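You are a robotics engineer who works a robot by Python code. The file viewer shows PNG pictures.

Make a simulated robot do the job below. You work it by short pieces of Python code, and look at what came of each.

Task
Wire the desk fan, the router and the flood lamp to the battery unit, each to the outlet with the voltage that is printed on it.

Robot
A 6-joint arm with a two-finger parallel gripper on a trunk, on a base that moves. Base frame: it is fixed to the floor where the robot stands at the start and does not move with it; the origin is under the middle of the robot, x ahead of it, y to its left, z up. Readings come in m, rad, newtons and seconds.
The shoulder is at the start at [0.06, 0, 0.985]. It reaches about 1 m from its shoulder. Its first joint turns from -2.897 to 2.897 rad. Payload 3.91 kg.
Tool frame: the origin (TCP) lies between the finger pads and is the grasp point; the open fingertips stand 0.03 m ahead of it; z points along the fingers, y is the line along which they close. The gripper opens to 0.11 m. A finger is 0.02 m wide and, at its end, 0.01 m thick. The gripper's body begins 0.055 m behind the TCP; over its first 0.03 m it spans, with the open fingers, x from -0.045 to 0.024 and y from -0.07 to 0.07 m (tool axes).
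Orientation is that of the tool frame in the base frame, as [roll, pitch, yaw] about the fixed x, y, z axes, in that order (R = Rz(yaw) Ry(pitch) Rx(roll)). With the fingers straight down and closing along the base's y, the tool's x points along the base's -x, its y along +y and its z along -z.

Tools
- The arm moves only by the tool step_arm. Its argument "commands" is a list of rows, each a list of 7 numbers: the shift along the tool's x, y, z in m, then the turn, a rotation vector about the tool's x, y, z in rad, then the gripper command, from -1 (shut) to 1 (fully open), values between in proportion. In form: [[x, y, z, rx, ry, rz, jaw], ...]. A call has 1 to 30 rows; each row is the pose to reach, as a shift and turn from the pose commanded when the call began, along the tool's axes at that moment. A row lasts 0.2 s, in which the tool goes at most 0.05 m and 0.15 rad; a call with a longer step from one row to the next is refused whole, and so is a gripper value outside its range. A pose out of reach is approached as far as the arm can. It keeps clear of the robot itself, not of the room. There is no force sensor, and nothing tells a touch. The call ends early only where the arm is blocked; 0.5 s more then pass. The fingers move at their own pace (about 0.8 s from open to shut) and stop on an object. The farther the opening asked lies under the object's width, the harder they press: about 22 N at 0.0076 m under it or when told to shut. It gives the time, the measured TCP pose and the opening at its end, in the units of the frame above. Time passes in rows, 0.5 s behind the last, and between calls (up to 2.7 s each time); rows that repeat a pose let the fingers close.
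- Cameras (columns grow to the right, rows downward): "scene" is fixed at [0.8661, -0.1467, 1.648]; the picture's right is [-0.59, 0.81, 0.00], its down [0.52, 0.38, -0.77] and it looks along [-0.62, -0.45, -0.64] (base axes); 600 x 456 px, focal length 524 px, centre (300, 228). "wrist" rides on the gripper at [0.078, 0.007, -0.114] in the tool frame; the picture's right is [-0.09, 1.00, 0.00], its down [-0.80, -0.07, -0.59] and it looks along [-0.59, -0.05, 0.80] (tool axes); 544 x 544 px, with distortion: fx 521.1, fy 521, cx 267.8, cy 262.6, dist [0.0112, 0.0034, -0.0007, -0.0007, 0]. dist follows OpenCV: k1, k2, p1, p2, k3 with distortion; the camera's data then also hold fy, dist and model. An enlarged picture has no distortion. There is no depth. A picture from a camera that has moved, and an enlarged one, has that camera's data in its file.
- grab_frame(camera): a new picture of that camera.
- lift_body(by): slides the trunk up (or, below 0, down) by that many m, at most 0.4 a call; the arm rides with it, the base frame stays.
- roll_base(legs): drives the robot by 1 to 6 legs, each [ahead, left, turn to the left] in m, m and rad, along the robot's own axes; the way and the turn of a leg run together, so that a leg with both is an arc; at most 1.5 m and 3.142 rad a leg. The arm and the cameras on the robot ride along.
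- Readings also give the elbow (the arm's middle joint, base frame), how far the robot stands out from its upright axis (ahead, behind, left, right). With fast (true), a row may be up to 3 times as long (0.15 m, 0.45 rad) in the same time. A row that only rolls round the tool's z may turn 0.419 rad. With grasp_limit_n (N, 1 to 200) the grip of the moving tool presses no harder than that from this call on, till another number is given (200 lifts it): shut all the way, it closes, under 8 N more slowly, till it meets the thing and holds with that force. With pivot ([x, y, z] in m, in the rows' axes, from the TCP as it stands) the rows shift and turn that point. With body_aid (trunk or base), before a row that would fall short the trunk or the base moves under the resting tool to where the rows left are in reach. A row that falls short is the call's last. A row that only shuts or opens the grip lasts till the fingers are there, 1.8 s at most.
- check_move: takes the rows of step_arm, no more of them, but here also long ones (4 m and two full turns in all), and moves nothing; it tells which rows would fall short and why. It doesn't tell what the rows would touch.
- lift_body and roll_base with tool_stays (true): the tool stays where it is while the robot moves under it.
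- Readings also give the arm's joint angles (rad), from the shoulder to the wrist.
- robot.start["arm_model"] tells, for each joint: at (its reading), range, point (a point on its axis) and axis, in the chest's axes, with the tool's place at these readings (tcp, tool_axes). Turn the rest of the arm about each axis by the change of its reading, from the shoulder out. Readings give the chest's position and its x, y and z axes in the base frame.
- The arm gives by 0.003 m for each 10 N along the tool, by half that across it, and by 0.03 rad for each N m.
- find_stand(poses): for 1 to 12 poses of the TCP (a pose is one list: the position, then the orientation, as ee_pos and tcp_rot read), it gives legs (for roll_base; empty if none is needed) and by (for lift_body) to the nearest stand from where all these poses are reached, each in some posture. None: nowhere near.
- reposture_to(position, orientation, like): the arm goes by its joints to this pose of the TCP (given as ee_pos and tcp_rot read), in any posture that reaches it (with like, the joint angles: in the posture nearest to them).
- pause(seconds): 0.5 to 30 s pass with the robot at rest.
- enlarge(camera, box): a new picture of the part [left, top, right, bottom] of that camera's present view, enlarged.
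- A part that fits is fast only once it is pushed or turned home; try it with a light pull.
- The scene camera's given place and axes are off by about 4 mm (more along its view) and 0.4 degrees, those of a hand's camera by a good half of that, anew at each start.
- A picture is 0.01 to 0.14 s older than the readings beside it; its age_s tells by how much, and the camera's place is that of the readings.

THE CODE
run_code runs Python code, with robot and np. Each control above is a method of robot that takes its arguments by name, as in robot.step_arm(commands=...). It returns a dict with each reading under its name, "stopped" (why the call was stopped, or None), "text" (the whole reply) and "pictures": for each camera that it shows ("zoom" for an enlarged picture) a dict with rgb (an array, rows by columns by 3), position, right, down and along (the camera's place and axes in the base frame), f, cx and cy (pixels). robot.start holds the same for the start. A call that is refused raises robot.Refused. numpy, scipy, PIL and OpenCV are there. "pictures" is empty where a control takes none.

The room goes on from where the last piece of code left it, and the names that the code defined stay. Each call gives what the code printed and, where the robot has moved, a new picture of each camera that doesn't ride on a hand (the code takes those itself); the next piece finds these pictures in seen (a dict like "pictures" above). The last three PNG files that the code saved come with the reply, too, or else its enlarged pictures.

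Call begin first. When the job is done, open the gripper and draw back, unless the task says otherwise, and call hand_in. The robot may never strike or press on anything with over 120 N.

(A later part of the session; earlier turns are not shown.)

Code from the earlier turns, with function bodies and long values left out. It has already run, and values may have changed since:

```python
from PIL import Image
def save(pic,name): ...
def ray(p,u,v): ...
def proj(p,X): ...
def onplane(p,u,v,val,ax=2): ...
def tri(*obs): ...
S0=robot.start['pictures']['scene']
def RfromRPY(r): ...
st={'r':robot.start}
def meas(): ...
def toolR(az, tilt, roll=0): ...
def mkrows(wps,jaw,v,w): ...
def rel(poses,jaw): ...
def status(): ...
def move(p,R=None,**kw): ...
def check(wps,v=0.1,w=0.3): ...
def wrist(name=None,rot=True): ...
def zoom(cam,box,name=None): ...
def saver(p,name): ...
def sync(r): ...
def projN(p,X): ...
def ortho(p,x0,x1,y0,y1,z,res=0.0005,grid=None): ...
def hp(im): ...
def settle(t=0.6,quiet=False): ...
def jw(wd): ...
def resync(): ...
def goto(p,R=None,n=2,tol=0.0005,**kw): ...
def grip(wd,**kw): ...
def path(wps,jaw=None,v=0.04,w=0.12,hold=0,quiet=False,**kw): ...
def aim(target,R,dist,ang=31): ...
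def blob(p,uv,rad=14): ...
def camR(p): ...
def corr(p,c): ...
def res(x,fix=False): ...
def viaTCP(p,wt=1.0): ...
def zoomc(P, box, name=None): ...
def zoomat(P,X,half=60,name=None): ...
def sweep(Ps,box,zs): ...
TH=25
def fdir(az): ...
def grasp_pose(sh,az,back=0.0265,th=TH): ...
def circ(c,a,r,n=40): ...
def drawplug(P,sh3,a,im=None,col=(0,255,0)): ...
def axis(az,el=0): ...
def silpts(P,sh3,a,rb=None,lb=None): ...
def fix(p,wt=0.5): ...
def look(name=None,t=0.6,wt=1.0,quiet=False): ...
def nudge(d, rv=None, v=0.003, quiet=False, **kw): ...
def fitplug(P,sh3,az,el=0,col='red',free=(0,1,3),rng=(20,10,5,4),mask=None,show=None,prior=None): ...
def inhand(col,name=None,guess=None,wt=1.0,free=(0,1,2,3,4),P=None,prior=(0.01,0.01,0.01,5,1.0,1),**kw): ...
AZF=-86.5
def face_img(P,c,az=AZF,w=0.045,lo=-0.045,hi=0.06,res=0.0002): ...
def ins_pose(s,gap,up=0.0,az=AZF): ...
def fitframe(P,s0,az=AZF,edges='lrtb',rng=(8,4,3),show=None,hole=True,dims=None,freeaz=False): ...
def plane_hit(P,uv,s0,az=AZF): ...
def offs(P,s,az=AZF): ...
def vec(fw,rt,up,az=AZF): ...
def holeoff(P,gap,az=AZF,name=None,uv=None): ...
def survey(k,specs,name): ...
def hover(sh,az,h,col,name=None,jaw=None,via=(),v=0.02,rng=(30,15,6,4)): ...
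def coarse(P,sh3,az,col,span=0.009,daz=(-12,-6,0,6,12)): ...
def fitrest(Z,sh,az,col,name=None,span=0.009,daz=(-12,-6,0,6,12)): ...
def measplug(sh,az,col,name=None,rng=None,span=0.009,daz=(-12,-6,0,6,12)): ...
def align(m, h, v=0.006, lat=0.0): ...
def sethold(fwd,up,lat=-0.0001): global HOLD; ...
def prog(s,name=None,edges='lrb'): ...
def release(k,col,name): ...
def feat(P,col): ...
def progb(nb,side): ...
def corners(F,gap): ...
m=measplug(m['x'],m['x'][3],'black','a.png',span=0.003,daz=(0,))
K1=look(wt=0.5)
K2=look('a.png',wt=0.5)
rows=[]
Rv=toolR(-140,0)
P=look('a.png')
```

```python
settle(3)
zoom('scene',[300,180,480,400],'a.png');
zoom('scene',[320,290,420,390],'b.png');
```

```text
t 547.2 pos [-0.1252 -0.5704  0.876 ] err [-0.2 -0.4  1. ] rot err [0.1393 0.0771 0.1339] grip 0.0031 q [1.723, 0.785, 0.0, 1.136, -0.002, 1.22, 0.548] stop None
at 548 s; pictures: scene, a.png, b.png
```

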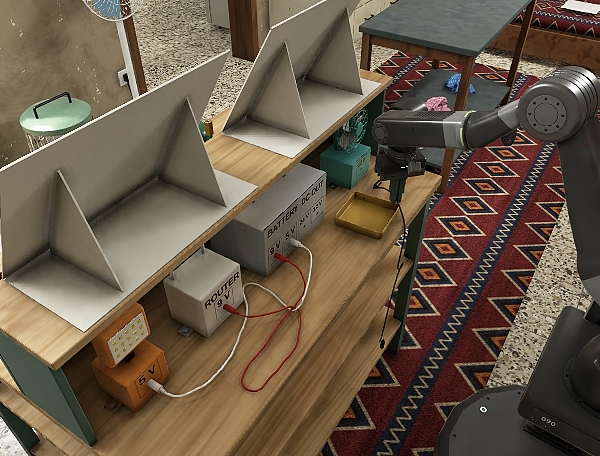

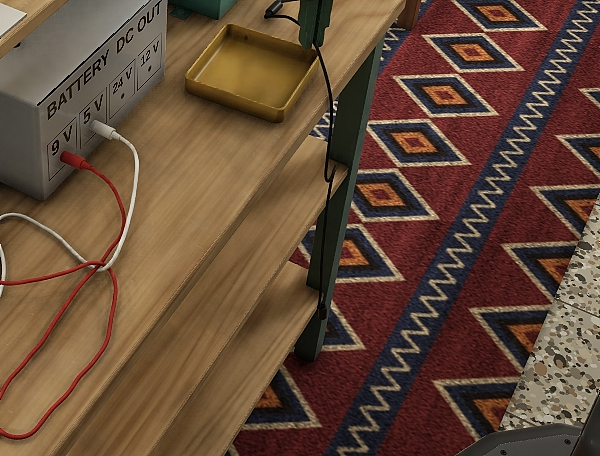

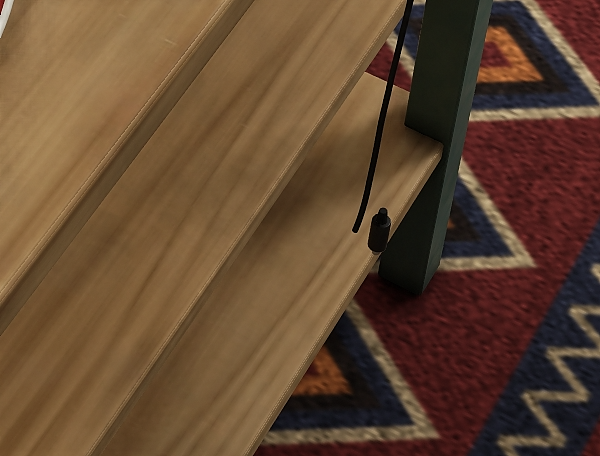

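```python
zoom('scene',[375,245,420,285],'a.png');
Rv=toolR(-130,0)
path([([-0.14,-0.585,0.95],Rv),([-0.14,-0.58,1.02],Rv),([-0.14,-0.49,1.08],Rv),([-0.14,-0.47,1.22],Rv)],v=0.01)
r=robot.lift_body(by=0.2); sync(r)
settle(2)
zoom('scene',[330,0,560,300],'b.png');
```

```text
t 559.8 pos [-0.1398 -0.4699  1.2214] err [0.2 0.1 1.4] rot err [0.0514 0.1507 0.1337] grip 0.0031 q [1.78, 0.469, 0.0, 0.66, -0.002, 2.011, 0.489] stop None
time: 562.7
ee_pos: [-0.141, -0.4718, 1.4206]
tcp_rot: [-3.139, -0.001, 0.875]
grip_width: 0.0031
joint angles: [1.78, 0.471, 0.0, 0.658, -0.002, 2.012, 0.489]
elbow: [-0.0029, -0.1401, 1.5174]
trunk travel left (down, up): [-0.529, 0.011]
robot x, y, heading: [-0.0301, 0.0049, 0.009]
stands out: [0.28, 0.28, 0.28, 0.537]
chest position: [-0.0346, 0.002, 1.1132]
chest axes: [[1.0, 0.0031, 0.001], [-0.0031, 1.0, 0.0016], [-0.0009, -0.0016, 1.0]]
t 564.8 pos [-0.1405 -0.4711  1.4209] err [0.5 0.7 0.3] rot err [0. 0. 0.] grip 0.0031 q [1.78, 0.471, 0.0, 0.656, -0.002, 2.014, 0.489] stop None
at 565 s; pictures: scene, a.png, b.png
```

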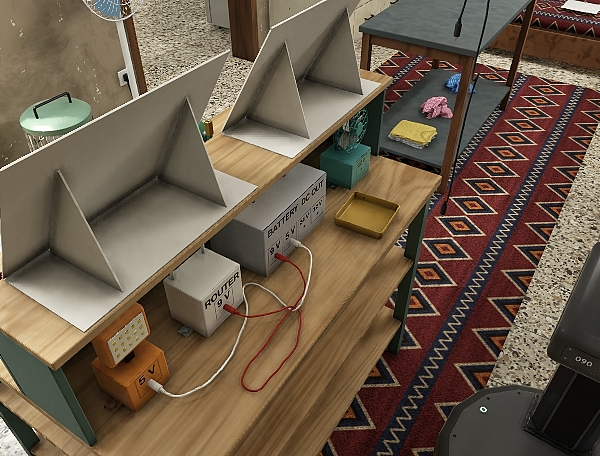

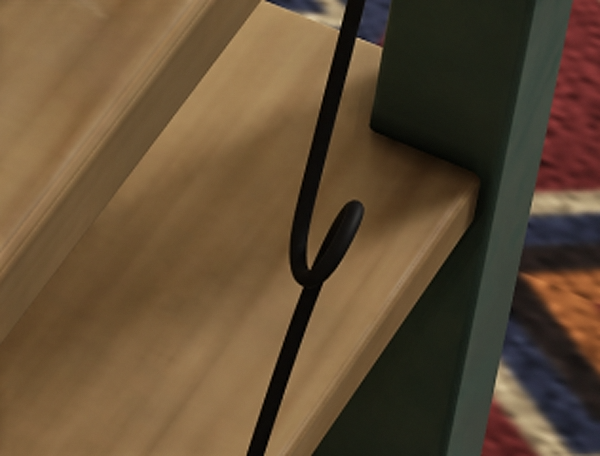

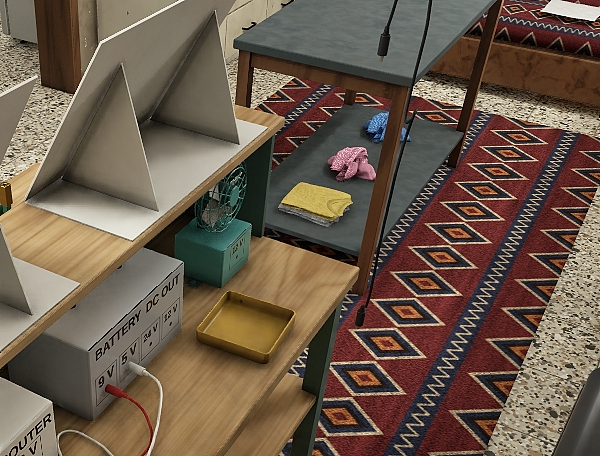

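```python
def under(p,uv,xy):
    o,d=ray(p,*uv); s=((np.array(xy)-o[:2])@d[:2])/(d[:2]@d[:2]); return o+s*d
print(under(S0,(442,215),(-0.12,-0.445)),under(S0,(457,38),(-0.16,-0.495)),under(S0,(472,88),(-0.12,-0.445)))
check([([-0.14,-0.47,1.46],toolR(-130,15)),([-0.27,-0.60,1.45],toolR(-150,25))])
check([([-0.14,-0.47,1.46],toolR(-110,15)),([-0.26,-0.61,1.45],toolR(-110,25))])
```

```text
[-0.1186 -0.4494  0.8691] [-0.1551 -0.5088  1.267 ] [-0.1195 -0.4465  1.1919]
would fall short: row 3 (row 3: joint 3 at its end (1 is at the shoulder); short by 0.008 m and 0.017 rad; no clear posture reaches the last pose from here; it does with the base -0.071 m ahead and -0.071 to the left; it does with the tool turned by [-0.471, 0.157, 0.157] rad about the base axes; with body_aid the robot looks for a place from which the rows are in reach)
every row is in reach
at 568 s; pictures: scene
```

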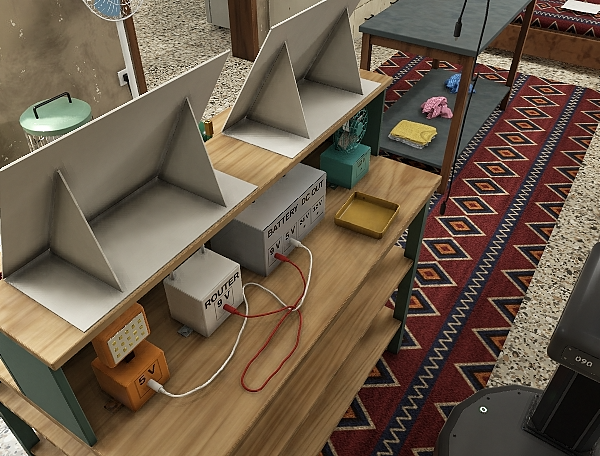

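```python
r=robot.roll_base(legs=[[-0.13,0.0,0]]); sync(r)
path([([-0.27,-0.52,1.41],toolR(-150,12)),([-0.275,-0.605,1.385],toolR(-170,15))],v=0.006,w=0.05)
settle(5)
ims=[]
for i in range(3):
    z=zoom('scene',[340,100,470,230]); ims.append(z['rgb'][:,100:500]); settle(0.5,True)
Image.fromarray(np.hstack(ims)).save('a.png')
print(proj(z,[-0.26,-0.605,0.8])-[100,0],proj(z,[-0.26,-0.605,0.83])-[100,0])
```

```text
time: 572.0
ee_pos: [-0.269, -0.4706, 1.4214]
tcp_rot: [-3.139, -0.001, 0.877]
grip_width: 0.0031
joint angles: [1.782, 0.469, 0.0, 0.66, -0.002, 2.012, 0.489]
elbow: [-0.132, -0.1405, 1.5197]
trunk travel left (down, up): [-0.528, 0.012]
robot x, y, heading: [-0.1654, 0.004, 0.001]
stands out: [0.28, 0.28, 0.28, 0.537]
chest position: [-0.1631, 0.003, 1.1119]
chest axes: [[1.0, 0.0039, 0.0012], [-0.0039, 1.0, 0.0016], [-0.0012, -0.0016, 1.0]]
t 577.4 pos [-0.2757 -0.6054  1.385 ] err [-0.7 -0.4  0. ] rot err [-0.0442  0.0621 -0.1363] grip 0.0031 q [1.67, 0.789, 0.0, 0.314, -0.272, 1.951, 1.19] stop None
t 582.6 pos [-0.2757 -0.6055  1.385 ] err [-0.7 -0.5  0. ] rot err [-0.0442  0.0621 -0.1363] grip 0.0031 q [1.67, 0.789, 0.0, 0.312, -0.272, 1.951, 1.19] stop None
[206.9372 308.5021] [212.0104 277.086 ]
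at 584 s; pictures: scene, a.png
```

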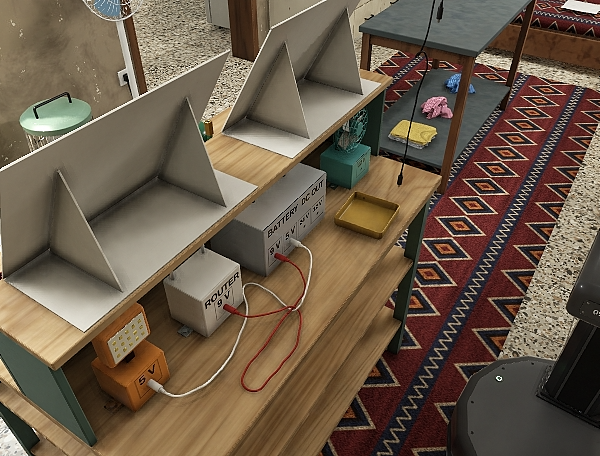

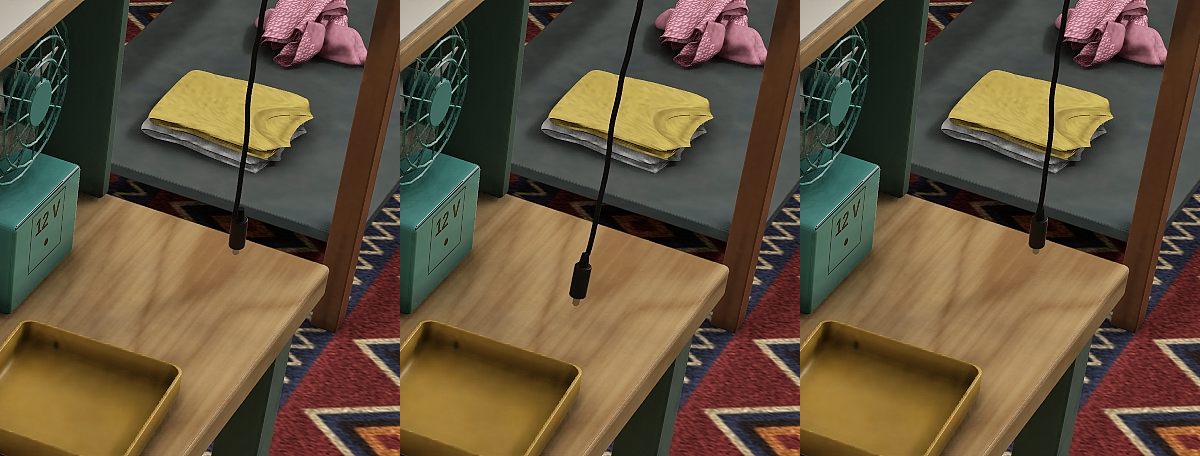

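```python
R=toolR(-170,15)
path([([-0.275,-0.61,1.352],R)],v=0.003)
settle(2,True); ims=[zoom('scene',[340,100,470,230])['rgb'][:,100:500]]
path([([-0.235,-0.61,1.33],R),([-0.18,-0.61,1.305],toolR(-175,10))],v=0.005)
settle(1,True); ims.append(zoom('scene',[340,100,470,230])['rgb'][:,100:500])
path([([-0.10,-0.61,1.275],toolR(-180,5))],v=0.005)
settle(1,True); ims.append(zoom('scene',[340,100,470,230])['rgb'][:,100:500])
Image.fromarray(np.hstack(ims)).save('a.png')
```

```text
t 590.8 pos [-0.275  -0.609   1.3524] err [0.  1.  0.4] rot err [-0.0442  0.0621 -0.1363] grip 0.0031 q [1.669, 0.761, 0.0, 0.457, -0.262, 1.84, 1.223] stop None
t 598.0 pos [-0.1789 -0.6095  1.3047] err [ 1.1  0.5 -0.3] rot err [0.1434 0.0395 0.0162] grip 0.0031 q [1.536, 0.721, 0.0, 0.635, -0.18, 1.773, 1.484] stop None
t 603.4 pos [-0.099 -0.61   1.275] err [1. 0. 0.] rot err [ 0.0906 -0.3018 -0.1223] grip 0.0031 q [1.436, 0.717, 0.0, 0.7, -0.082, 1.733, 1.698] stop None
at 605 s; pictures: scene, a.png
```

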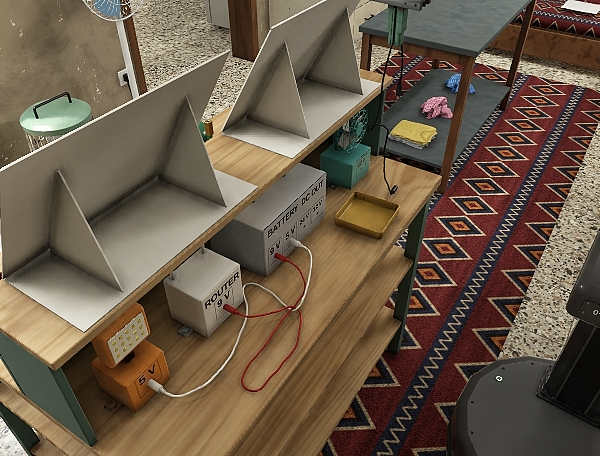

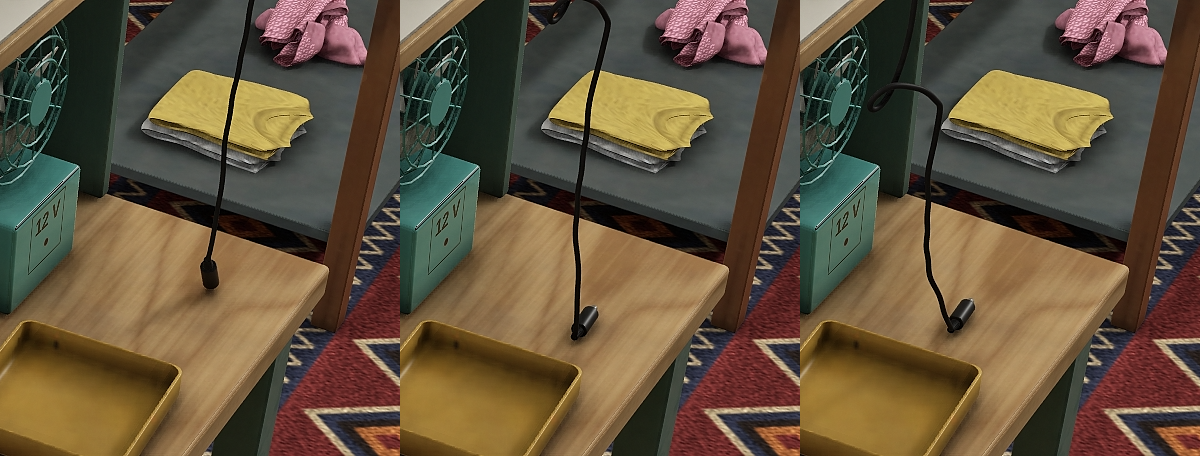

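```python
R=toolR(-180,0); ims=[]
for p_ in ([-0.02,-0.61,1.21],[0.04,-0.61,1.13],[0.07,-0.61,1.06]):
    path([(p_,R)],v=0.006); settle(0.5,True); ims.append(zoom('scene',[290,90,450,280])['rgb'][:,100:500])
Image.fromarray(np.hstack(ims)).save('a.png')
```

```text
t 609.2 pos [-0.0206 -0.6095  1.2106] err [-0.6  0.5  0.6] rot err [ 0.0342  0.2291 -0.1147] grip 0.0031 q [1.335, 0.742, 0.0, 0.822, -0.005, 1.578, 1.813] stop None
t 613.8 pos [ 0.0423 -0.6097  1.1303] err [2.3 0.3 0.3] rot err [-0.2058  0.0002 -0.1146] grip 0.0033 q [1.241, 0.812, 0.0, 0.927, -0.002, 1.398, 1.908] stop None
t 617.6 pos [ 0.0707 -0.6091  1.0608] err [0.7 0.9 0.8] rot err [-0.2058  0.0002 -0.1146] grip 0.0033 q [1.197, 0.888, 0.0, 0.986, -0.002, 1.26, 1.951] stop None
at 618 s; pictures: scene, a.png
```

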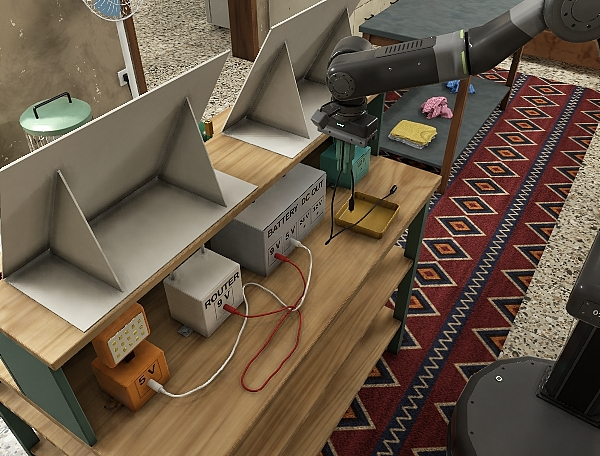

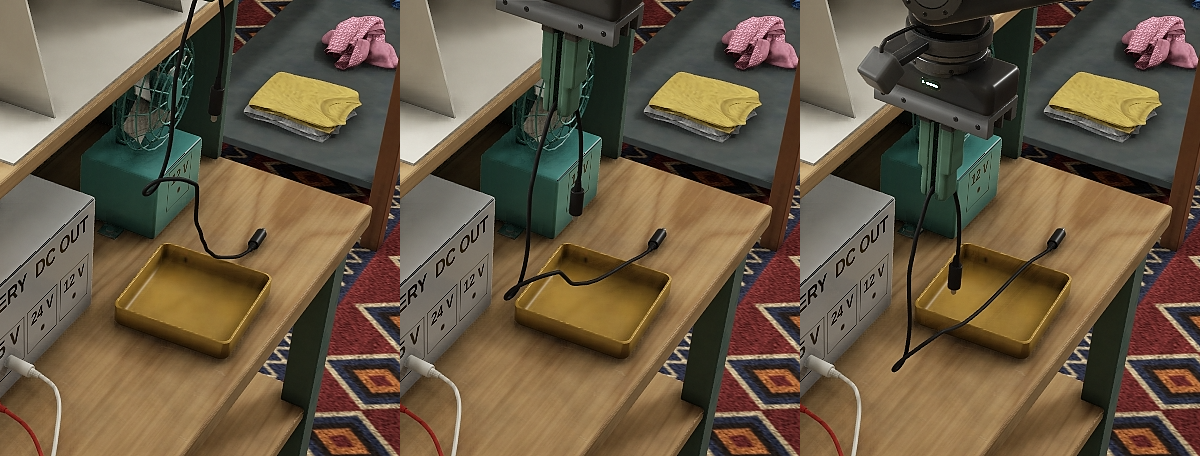

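```python
ims=[]
for p_,t_ in (([0.0,-0.60,1.02],10),([-0.07,-0.595,0.995],25),([-0.13,-0.592,0.98],38)):
    path([(p_,toolR(-180,t_))],v=0.006,w=0.04); settle(0.5,True); ims.append(zoom('scene',[290,110,450,280])['rgb'][:,60:560])
Image.fromarray(np.hstack(ims)).save('a.png'); wrist('b.png');
```

```text
t 621.4 pos [ 0.0013 -0.5998  1.0199] err [ 1.3  0.2 -0.1] rot err [ 0.0334 -0.1451 -0.0631] grip 0.0033 q [1.244, 0.908, 0.0, 1.119, -0.178, 1.176, 1.976] stop None
t 625.1 pos [-0.0697 -0.5952  0.9951] err [ 0.3 -0.2  0.1] rot err [-0.0827 -0.0189 -0.1333] grip 0.0033 q [1.281, 0.951, 0.0, 1.225, -0.464, 1.14, 2.1] stop None
t 628.5 pos [-0.1301 -0.5917  0.9791] err [-0.1  0.3 -0.9] rot err [ 0.2074 -0.0129 -0.162 ] grip 0.0033 q [1.328, 1.002, 0.0, 1.292, -0.709, 1.154, 2.22] stop None
at 629 s; pictures: scene, a.png, b.png
```

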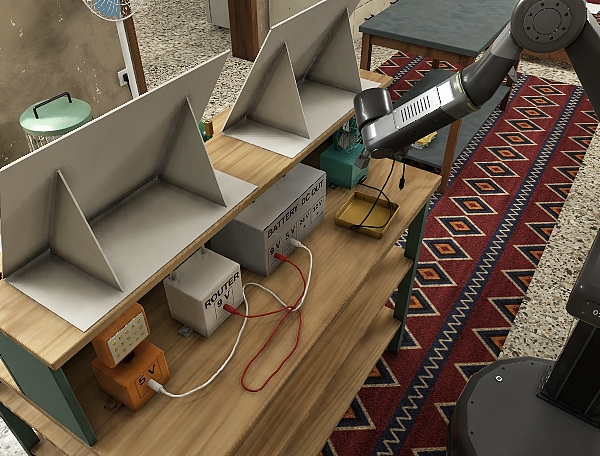

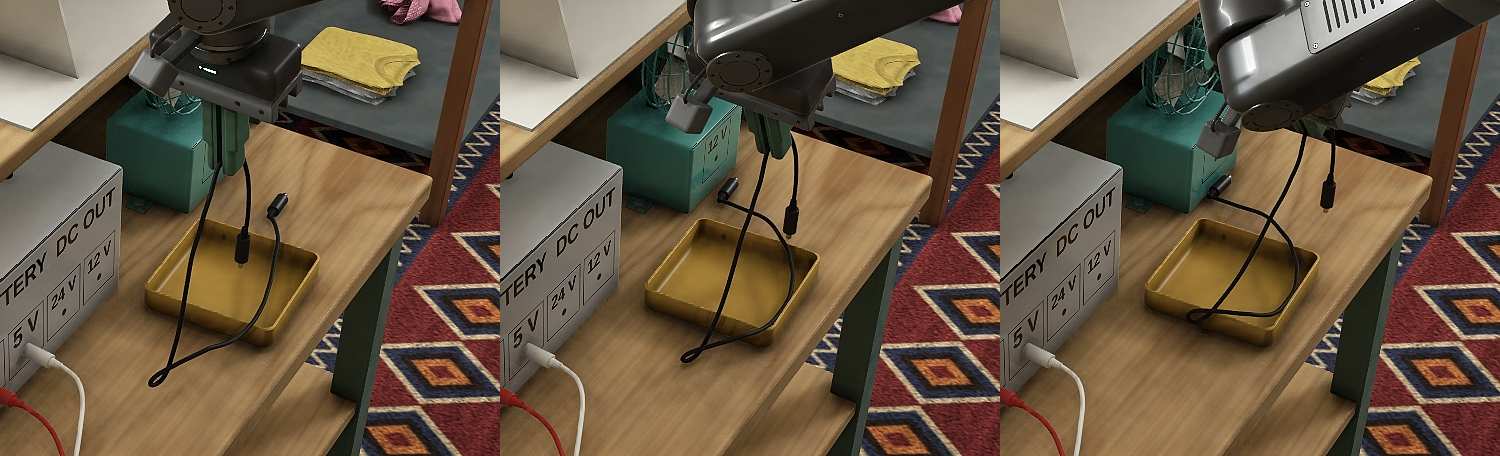

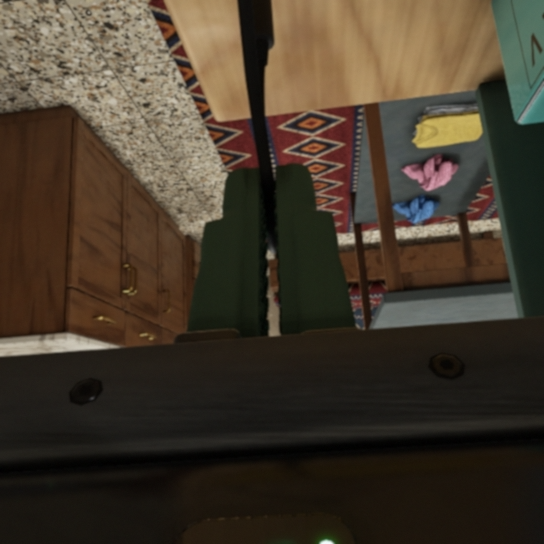

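```python
z=zoom('scene',[290,110,450,280]); print(under(z,(387,212),(-0.2,-0.592)),onplane(z,387,212,0.835))
ims=[]
for p_,t_ in (([-0.16,-0.595,0.95],38),([-0.135,-0.595,0.915],34),([-0.11,-0.595,0.885],25)):
    path([(p_,toolR(-180,t_))],v=0.004,w=0.04); settle(0.5,True); ims.append(zoom('scene',[290,110,450,280])['rgb'][:,60:560])
Image.fromarray(np.hstack(ims)).save('a.png'); wrist('b.png');
```

```text
[-0.1998 -0.5926  0.8367] [-0.202  -0.5935  0.835 ]
t 631.8 pos [-0.1596 -0.5948  0.9509] err [0.4 0.2 0.9] rot err [ 0.2074 -0.0131 -0.2766] grip 0.0033 q [1.382, 1.049, 0.0, 1.302, -0.75, 1.084, 2.231] stop None
t 635.1 pos [-0.1333 -0.5948  0.9147] err [ 1.7  0.2 -0.3] rot err [ 0.0286  0.3201 -0.191 ] grip 0.0033 q [1.353, 1.1, 0.0, 1.286, -0.695, 1.03, 2.248] stop None
t 638.1 pos [-0.1106 -0.5949  0.8852] err [-0.6  0.1  0.2] rot err [-0.0305  0.2102 -0.1002] grip 0.0033 q [1.349, 1.119, 0.0, 1.269, -0.543, 0.932, 2.166] stop None
at 639 s; pictures: scene, a.png, b.png
```

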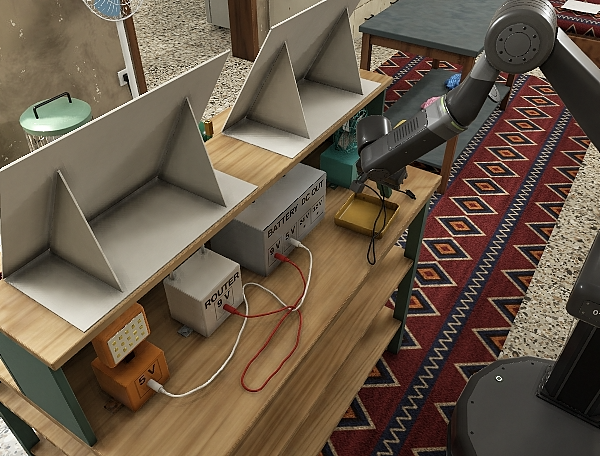

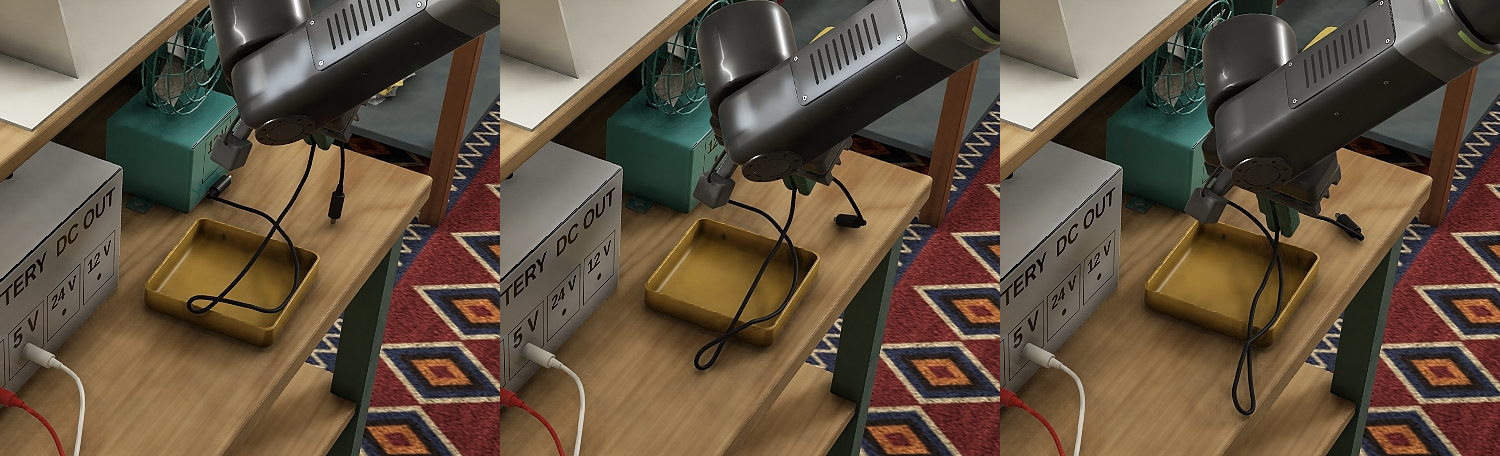

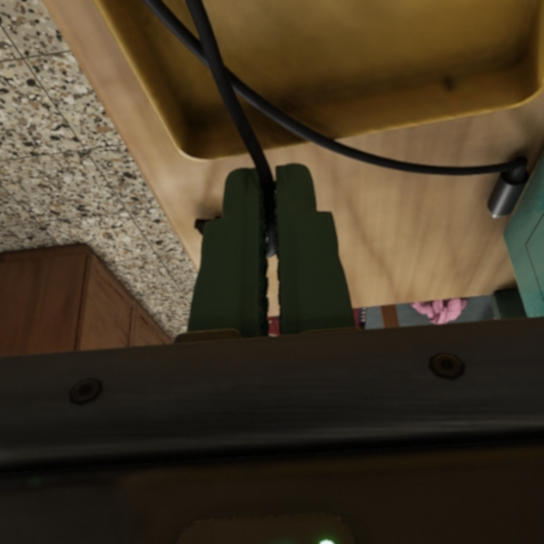

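```python
path([([-0.14,-0.60,0.97],toolR(-180,15)),([-0.15,-0.61,1.08],toolR(-180,5)),([-0.2,-0.61,1.25],toolR(-175,10))],v=0.007,w=0.05)
settle(0.5,True); ims=[zoom('scene',[320,80,470,250])['rgb'][:,100:500]]
path([([-0.26,-0.595,1.33],toolR(-170,15))],v=0.004,w=0.05)
settle(0.5,True); ims.append(zoom('scene',[320,80,470,250])['rgb'][:,100:500])
Image.fromarray(np.hstack(ims)).save('a.png')
```

```text
t 650.5 pos [-0.2016 -0.6095  1.2504] err [-1.6  0.5  0.4] rot err [-0.1945 -0.1048 -0.1516] grip 0.0033 q [1.573, 0.717, 0.0, 0.789, -0.173, 1.614, 1.478] stop None
t 656.8 pos [-0.2598 -0.5933  1.3294] err [ 0.2  1.7 -0.6] rot err [-0.0542  0.1185 -0.0217] grip 0.0033 q [1.646, 0.689, 0.0, 0.644, -0.26, 1.735, 1.272] stop None
at 657 s; pictures: scene, a.png
```

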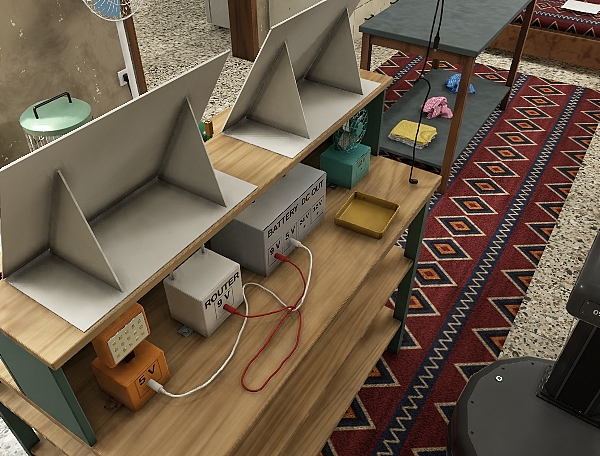

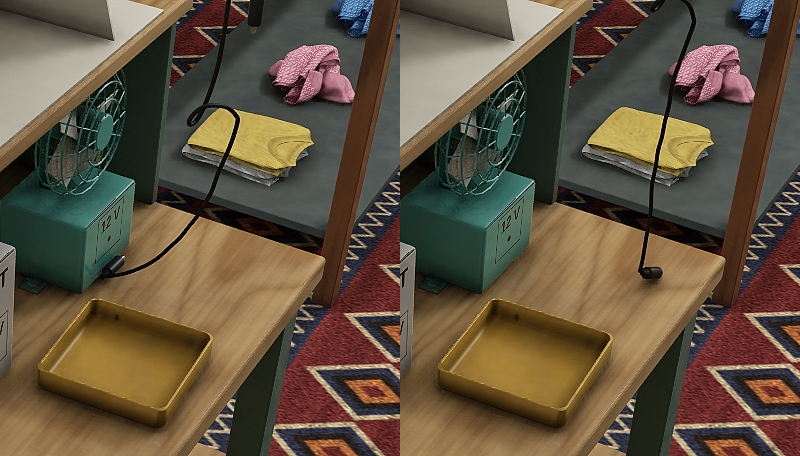

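```python
ims=[]
path([([-0.235,-0.61,1.33],toolR(-170,15)),([-0.18,-0.61,1.305],toolR(-175,10)),([-0.10,-0.61,1.275],toolR(-180,5))],v=0.005)
settle(0.5,True); ims.append(zoom('scene',[290,90,450,280])['rgb'][:,100:500])
R=toolR(-180,0)
path([([-0.02,-0.61,1.21],R),([0.04,-0.61,1.13],R)],v=0.006); settle(0.5,True); ims.append(zoom('scene',[290,90,450,280])['rgb'][:,100:500])
path([([0.085,-0.60,1.05],R)],v=0.006); settle(0.5,True); ims.append(zoom('scene',[290,90,450,280])['rgb'][:,100:500])
Image.fromarray(np.hstack(ims)).save('a.png')
```

```text
t 667.7 pos [-0.1008 -0.6107  1.2749] err [-0.8 -0.7 -0.1] rot err [-0.0912 -0.187  -0.1641] grip 0.0032 q [1.435, 0.719, 0.0, 0.7, -0.086, 1.731, 1.698] stop None
t 676.3 pos [ 0.0398 -0.6095  1.1321] err [-0.2  0.5  2.1] rot err [ 0.034  -0.0573  0.    ] grip 0.0032 q [1.243, 0.812, 0.0, 0.923, 0.0, 1.405, 1.904] stop None
t 680.7 pos [ 0.0858 -0.6008  1.0498] err [ 0.8 -0.8 -0.2] rot err [-0.0913 -0.0572 -0.1146] grip 0.0032 q [1.169, 0.894, 0.0, 1.012, 0.0, 1.232, 1.977] stop None
at 681 s; pictures: scene, a.png
```

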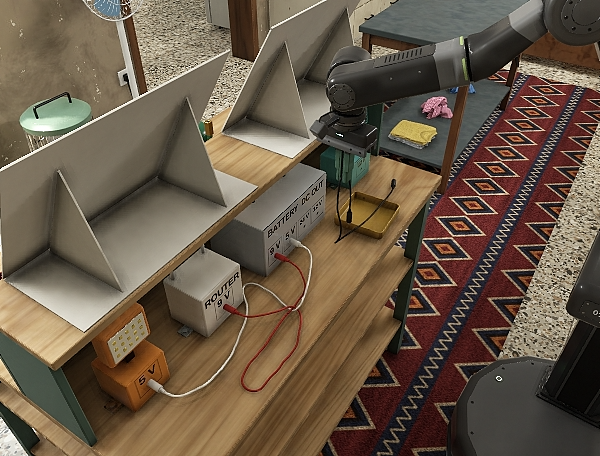

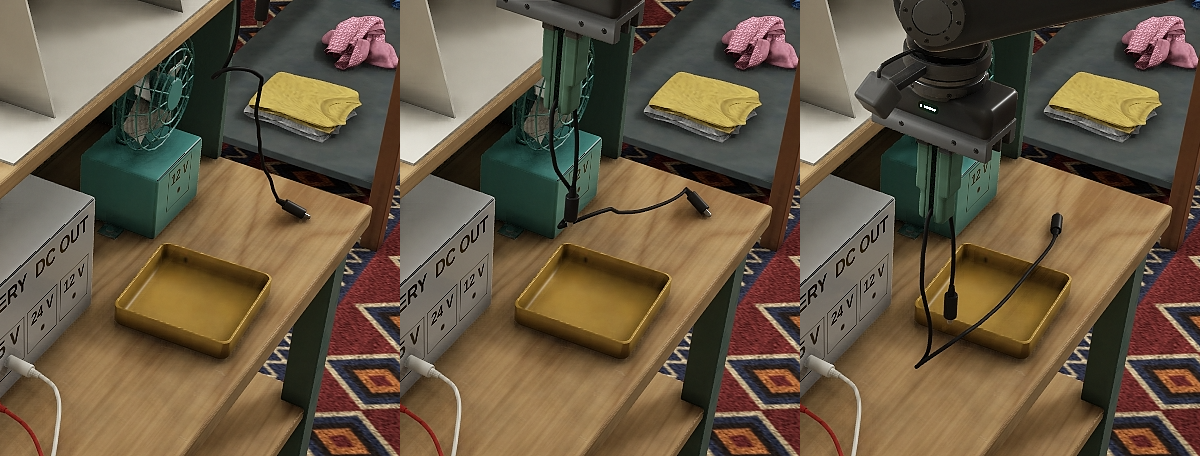

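```python
ims=[]
for p_ in ([0.11,-0.575,0.99],[0.125,-0.57,0.945],[0.16,-0.57,0.91]):
    path([(p_,R)],v=0.004); settle(0.5,True); ims.append(zoom('scene',[270,150,430,320])['rgb'][:,60:560])
Image.fromarray(np.hstack(ims)).save('a.png'); wrist('b.png');
```

```text
t 687.6 pos [ 0.1106 -0.5747  0.9901] err [0.6 0.3 0.1] rot err [ 0.0339 -0.0573 -0.1146] grip 0.0032 q [1.117, 0.935, 0.0, 1.122, 0.0, 1.082, 2.03] stop None
t 690.8 pos [ 0.1261 -0.5708  0.9443] err [ 1.1 -0.8 -0.7] rot err [ 0.034  -0.0573  0.    ] grip 0.0032 q [1.091, 1.0, 0.0, 1.136, 0.0, 1.002, 2.056] stop None
t 694.2 pos [ 0.161  -0.5715  0.9118] err [ 1.  -1.5  1.8] rot err [-0.0913  0.0001 -0.1146] grip 0.0032 q [1.044, 1.08, 0.0, 1.084, 0.0, 0.974, 2.105] stop None
at 695 s; pictures: scene, a.png, b.png
```

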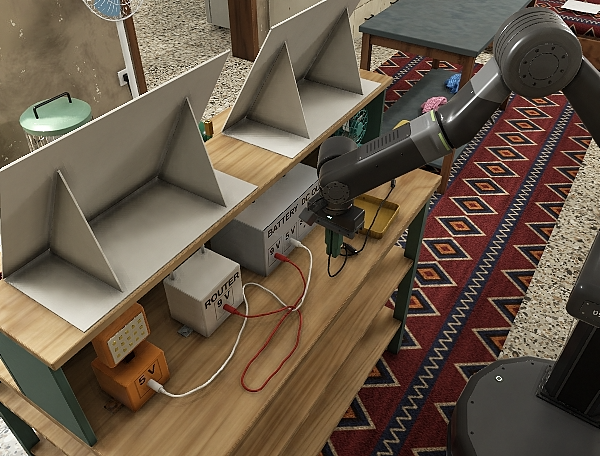

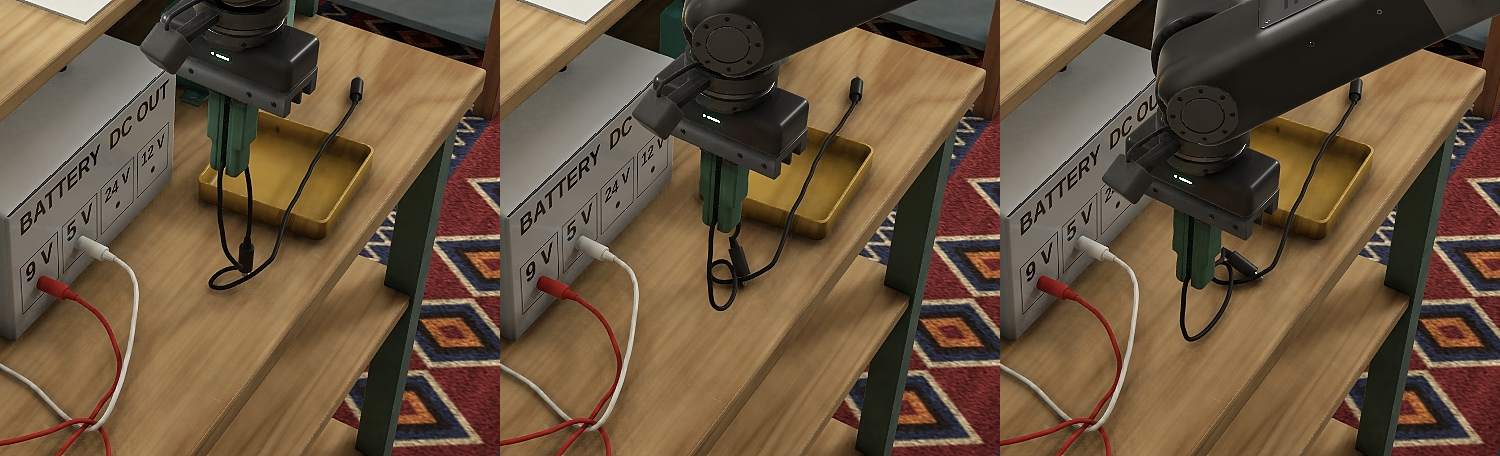

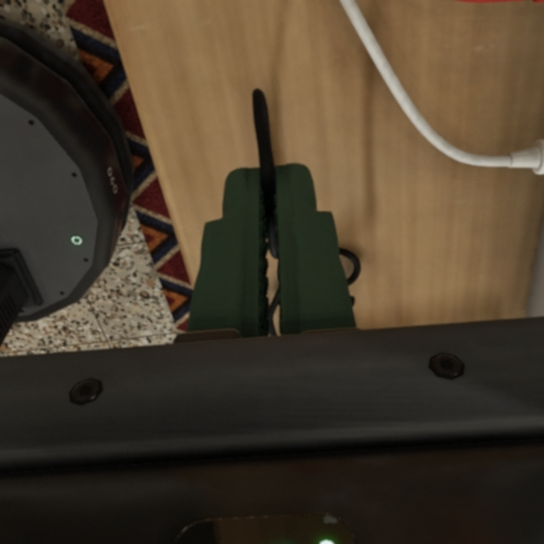

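```python
ims=[]
for p_ in ([0.20,-0.56,0.90],[0.225,-0.558,0.875]):
    path([(p_,R)],v=0.004); settle(0.5,True); ims.append(zoom('scene',[280,200,400,320])['rgb'])
Image.fromarray(np.hstack(ims)).save('a.png'); wrist('b.png');
```

```text
t 697.2 pos [ 0.1998 -0.5608  0.901 ] err [-0.2 -0.8  1. ] rot err [-0.0913  0.0001 -0.1146] grip 0.0032 q [0.981, 1.112, 0.0, 1.049, -0.002, 0.979, 2.168] stop None
t 699.9 pos [ 0.2254 -0.5586  0.8748] err [ 0.4 -0.6 -0.2] rot err [ 0.034  -0.     -0.1146] grip 0.0032 q [0.948, 1.173, 0.0, 0.998, -0.002, 0.969, 2.201] stop None
at 700 s; pictures: scene, a.png, b.png
```

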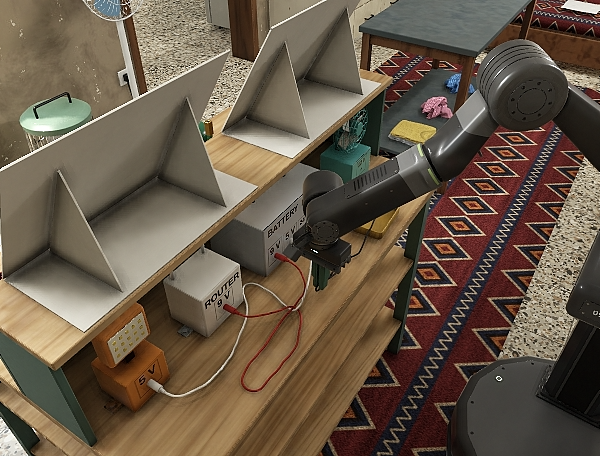

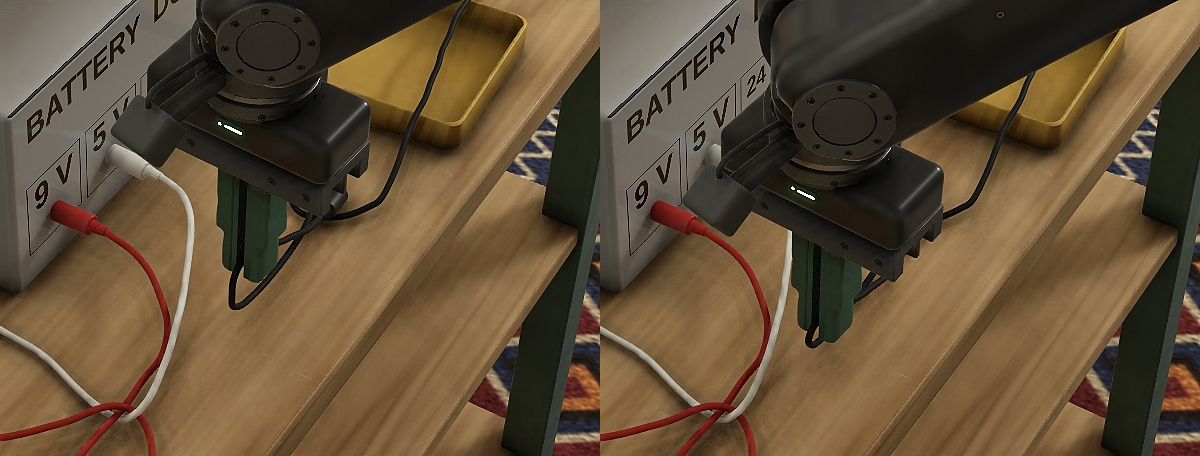

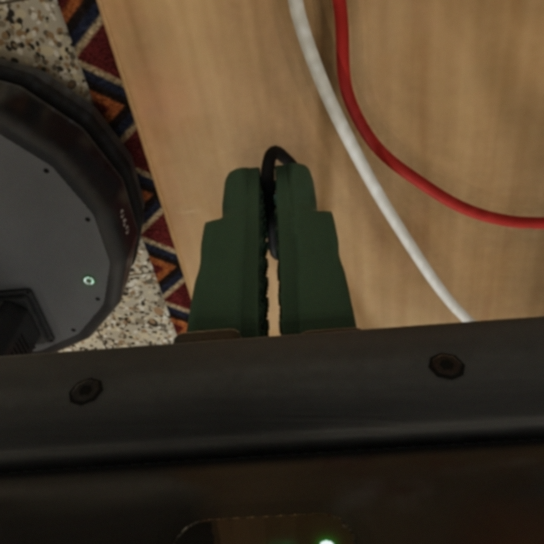

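```python
path([([0.215,-0.565,0.845],R)],v=0.004)
grip(0.008); settle(0.5,True); ims=[zoom('scene',[280,200,400,320])['rgb']]
grip(0.02); settle(0.5,True); w_=wrist('b.png')
nudge([0,0,0.09],v=0.008)
path([([0.12,-0.54,1.0],toolR(-130,0)),([0.06,-0.53,1.0],toolR(AZF,0))],jaw=1.0)
H2=look('c.png',wt=0.5)
Image.fromarray(ortho(H2,-0.08,0.26,-0.70,-0.50,0.806,res=0.0004,grid=0.02)).save('a.png')
```

```text
t 702.5 pos [ 0.2155 -0.5636  0.8439] err [ 0.5  1.4 -1.1] rot err [ 0.034  -0.     -0.1146] grip 0.0032 q [0.965, 1.222, 0.0, 0.988, 0.0, 0.929, 2.182] stop None
t 703.4 pos [ 0.2157 -0.5638  0.844 ] err [ 0.7  1.2 -1. ] rot err [ 0.034  -0.     -0.1146] grip 0.0084 q [0.965, 1.223, 0.0, 0.986, 0.0, 0.93, 2.182] stop None
t 704.4 pos [ 0.216  -0.5639  0.844 ] err [ 1.   1.1 -1. ] rot err [ 0.034   0.0573 -0.1146] grip 0.0202 q [0.965, 1.223, 0.0, 0.984, -0.002, 0.934, 2.183] stop None
t 707.7 pos [ 0.2157 -0.5663  0.9344] err [ 0.7 -1.3 -0.6] rot err [-0.034  -0.0573 -0.1146] grip 0.0202 q [0.967, 1.08, 0.0, 0.993, 0.0, 1.068, 2.182] stop None
t 711.2 pos [ 0.0604 -0.5307  1.0004] err [ 0.4 -0.7  0.4] rot err [ 0.2379 -0.1341  0.0637] grip 0.1096 q [1.164, 0.815, 0.0, 1.33, 0.003, 0.997, 0.346] stop None
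t 711.8 pos [ 0.0601 -0.531   1.0007] err [ 0.1 -1.   0.7] rot err [ 0.2378 -0.1344 -0.0509] grip 0.1096 q [1.164, 0.815, 0.0, 1.328, 0.002, 0.998, 0.349] stop None
at 712 s; pictures: scene, b.png, c.png, a.png
```

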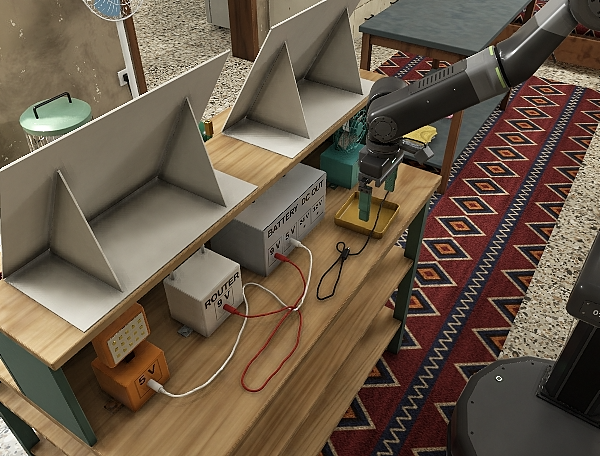

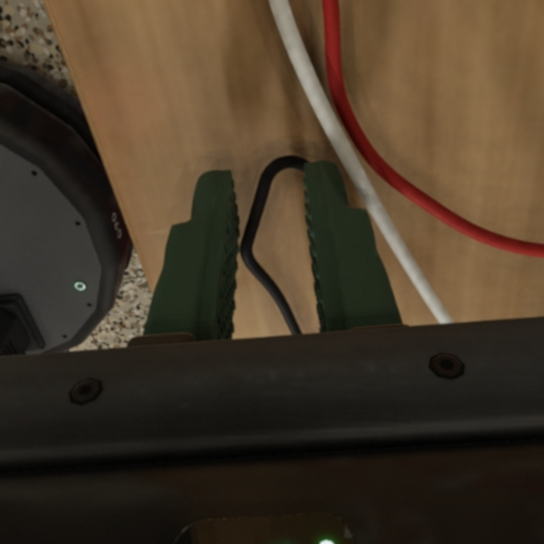

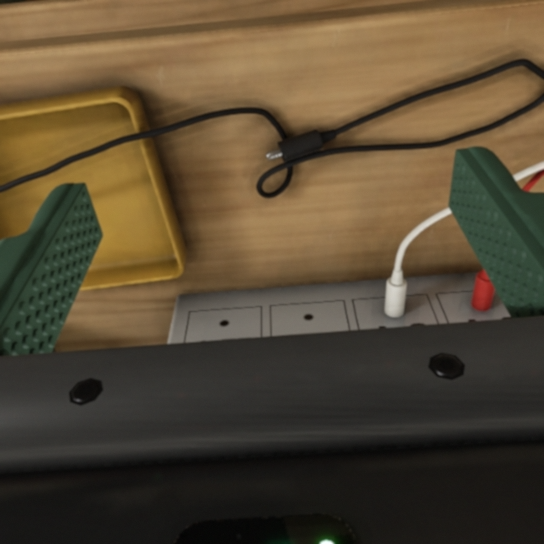

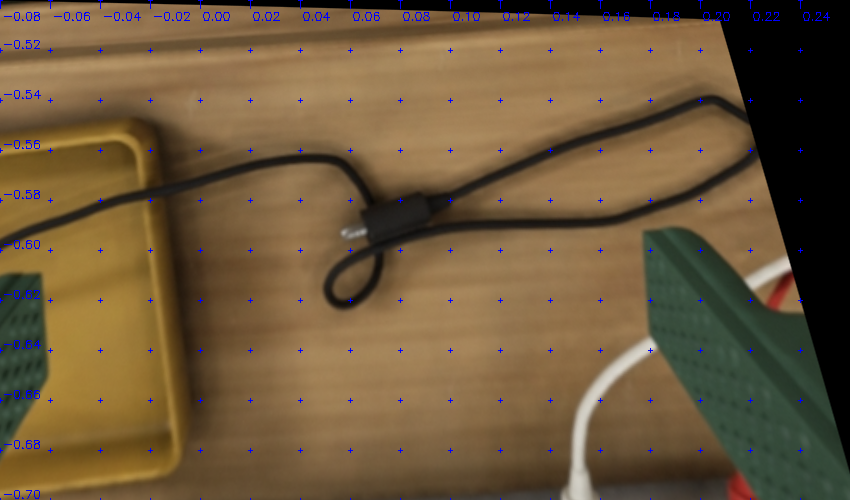

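```python
r=robot.lift_body(by=-0.2,tool_stays=True); sync(r)
r=robot.roll_base(legs=[[0.1,0.0,0]],tool_stays=True); sync(r)
move([-0.21,-0.565,0.97],toolR(AZF,0))
H1=look('a.png',wt=0.5)
Image.fromarray(ortho(H1,-0.34,-0.04,-0.75,-0.53,0.806,res=0.0004,grid=0.02)).save('b.png')
```

```text
time: 715.1
ee_pos: [0.0589, -0.5309, 1.0009]
tcp_rot: [3.139, -0.004, 1.631]
grip_width: 0.1096
joint angles: [1.164, 0.602, 0.0, 1.086, 0.002, 1.456, 0.349]
elbow: [-0.0221, -0.1813, 1.2972]
trunk travel left (down, up): [-0.328, 0.212]
robot x, y, heading: [-0.1655, 0.004, 0.001]
stands out: [0.327, 0.28, 0.28, 0.584]
chest position: [-0.1629, 0.0026, 0.9166]
chest axes: [[1.0, 0.0041, -0.0001], [-0.0041, 1.0, 0.0017], [0.0001, -0.0017, 1.0]]
time: 717.8
ee_pos: [0.0587, -0.5308, 1.0006]
tcp_rot: [3.139, -0.004, 1.631]
grip_width: 0.1096
joint angles: [1.339, 0.557, 0.0, 1.157, 0.002, 1.429, 0.175]
elbow: [0.0429, -0.1784, 1.3047]
trunk travel left (down, up): [-0.331, 0.209]
robot x, y, heading: [-0.0637, 0.0067, 0.001]
stands out: [0.28, 0.28, 0.28, 0.582]
chest position: [-0.0632, 0.0036, 0.9166]
chest axes: [[1.0, 0.0041, 0.0003], [-0.0041, 1.0, 0.0018], [-0.0003, -0.0018, 1.0]]
t 720.3 pos [-0.2105 -0.566   0.9675] err [-0.5 -1.  -2.5] rot err [ 0.1772 -0.0805  0.0639] grip 0.1096 q [1.815, 0.731, 0.0, 0.965, 0.0, 1.443, -0.302] stop None
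t 720.9 pos [-0.2105 -0.5657  0.9673] err [-0.5 -0.7 -2.7] rot err [ 0.1772 -0.0805  0.0639] grip 0.1096 q [1.815, 0.731, 0.0, 0.967, 0.0, 1.443, -0.302] stop None
at 721 s; pictures: scene, a.png, b.png
```

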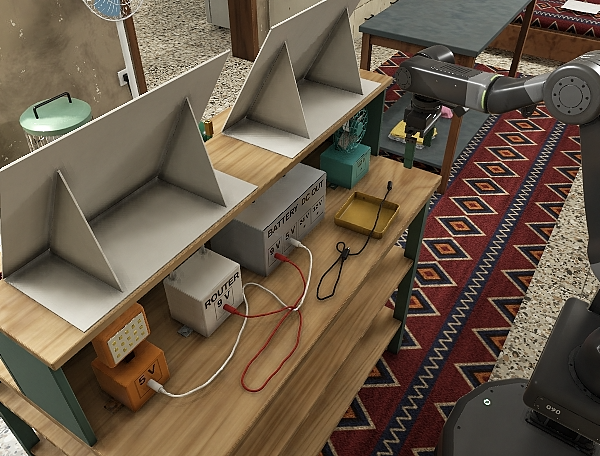

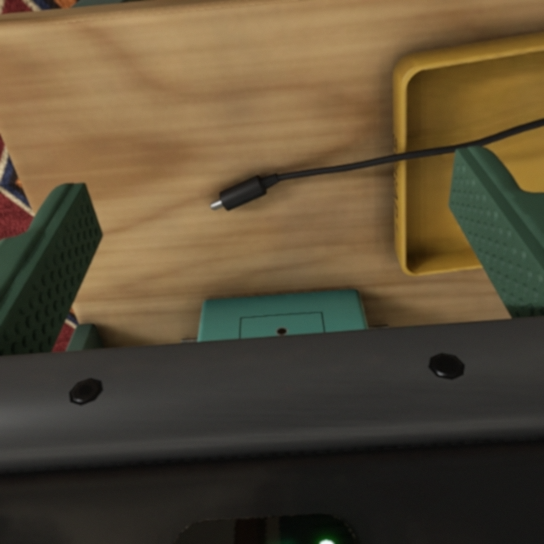

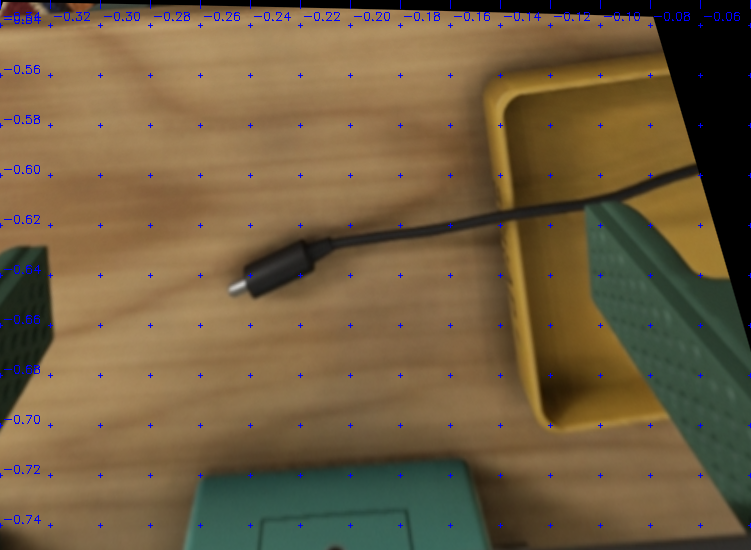

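```python
m=hover([-0.2405,-0.643],-155,0.03,'black','a.png',jaw=jw(0.024),via=[([-0.2,-0.60,0.93],toolR(-130,15)),([-0.21,-0.625,0.90],toolR(-155,TH))],v=0.02)
m['x2'][2]+=0.0005
zoom('scene',[320,100,450,220],'c.png')
align(m,0.012)
m=measplug(m['x'],m['x'][3],'black','b.png',span=0.004,daz=(0,)); print(st['p'])
```

```text
t 724.0 pos [-0.2154 -0.6321  0.8596] err [ 0.6297 -0.5107 -1.9   ] rot err [0.175  0.188  0.3279] grip 0.0239 q [1.698, 0.876, 0.0, 1.162, -0.473, 0.913, 1.26] stop None
fit [  -0.2365   -0.6389    0.806  -155.0704    0.        0.0065] rms 1.94 | shoulder from TCP fwd,toolY,up mm [ 22.0235  -2.6631 -53.8   ] daz 0.71
fit [  -0.242    -0.641     0.8013 -154.9706    0.        0.0065] rms 0.62 | shoulder from TCP fwd,toolY,up mm [ 27.8983  -2.9679 -58.4788] daz 0.81
read-cmd [ 0.7297 -0.7107 -1.7   ]
move mm [  1.6865   4.1733 -17.7894] daz 0.7073353101127964
t 725.7 pos [-0.2132 -0.6282  0.843 ] err [ 1.1432 -0.784  -0.7106] rot err [ 0.055  -0.1854 -0.0245] grip 0.0239 q [1.698, 0.888, 0.0, 1.197, -0.482, 0.866, 1.279] stop None
fit [  -0.2387   -0.6399    0.806  -154.9247    0.        0.0065] rms 1.26 | shoulder from TCP fwd,toolY,up mm [ 27.9802  -0.4394 -37.2   ] daz -0.67
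fit [  -0.2418   -0.6413    0.8038 -155.0058    0.        0.0065] rms 0.58 | shoulder from TCP fwd,toolY,up mm [ 31.3304  -0.5915 -39.4089] daz -0.75
read-cmd [ 1.0432 -0.784  -0.5106]
[-0.2143 -0.6274  0.8437]
at 726 s; pictures: scene, a.png, c.png, b.png
```

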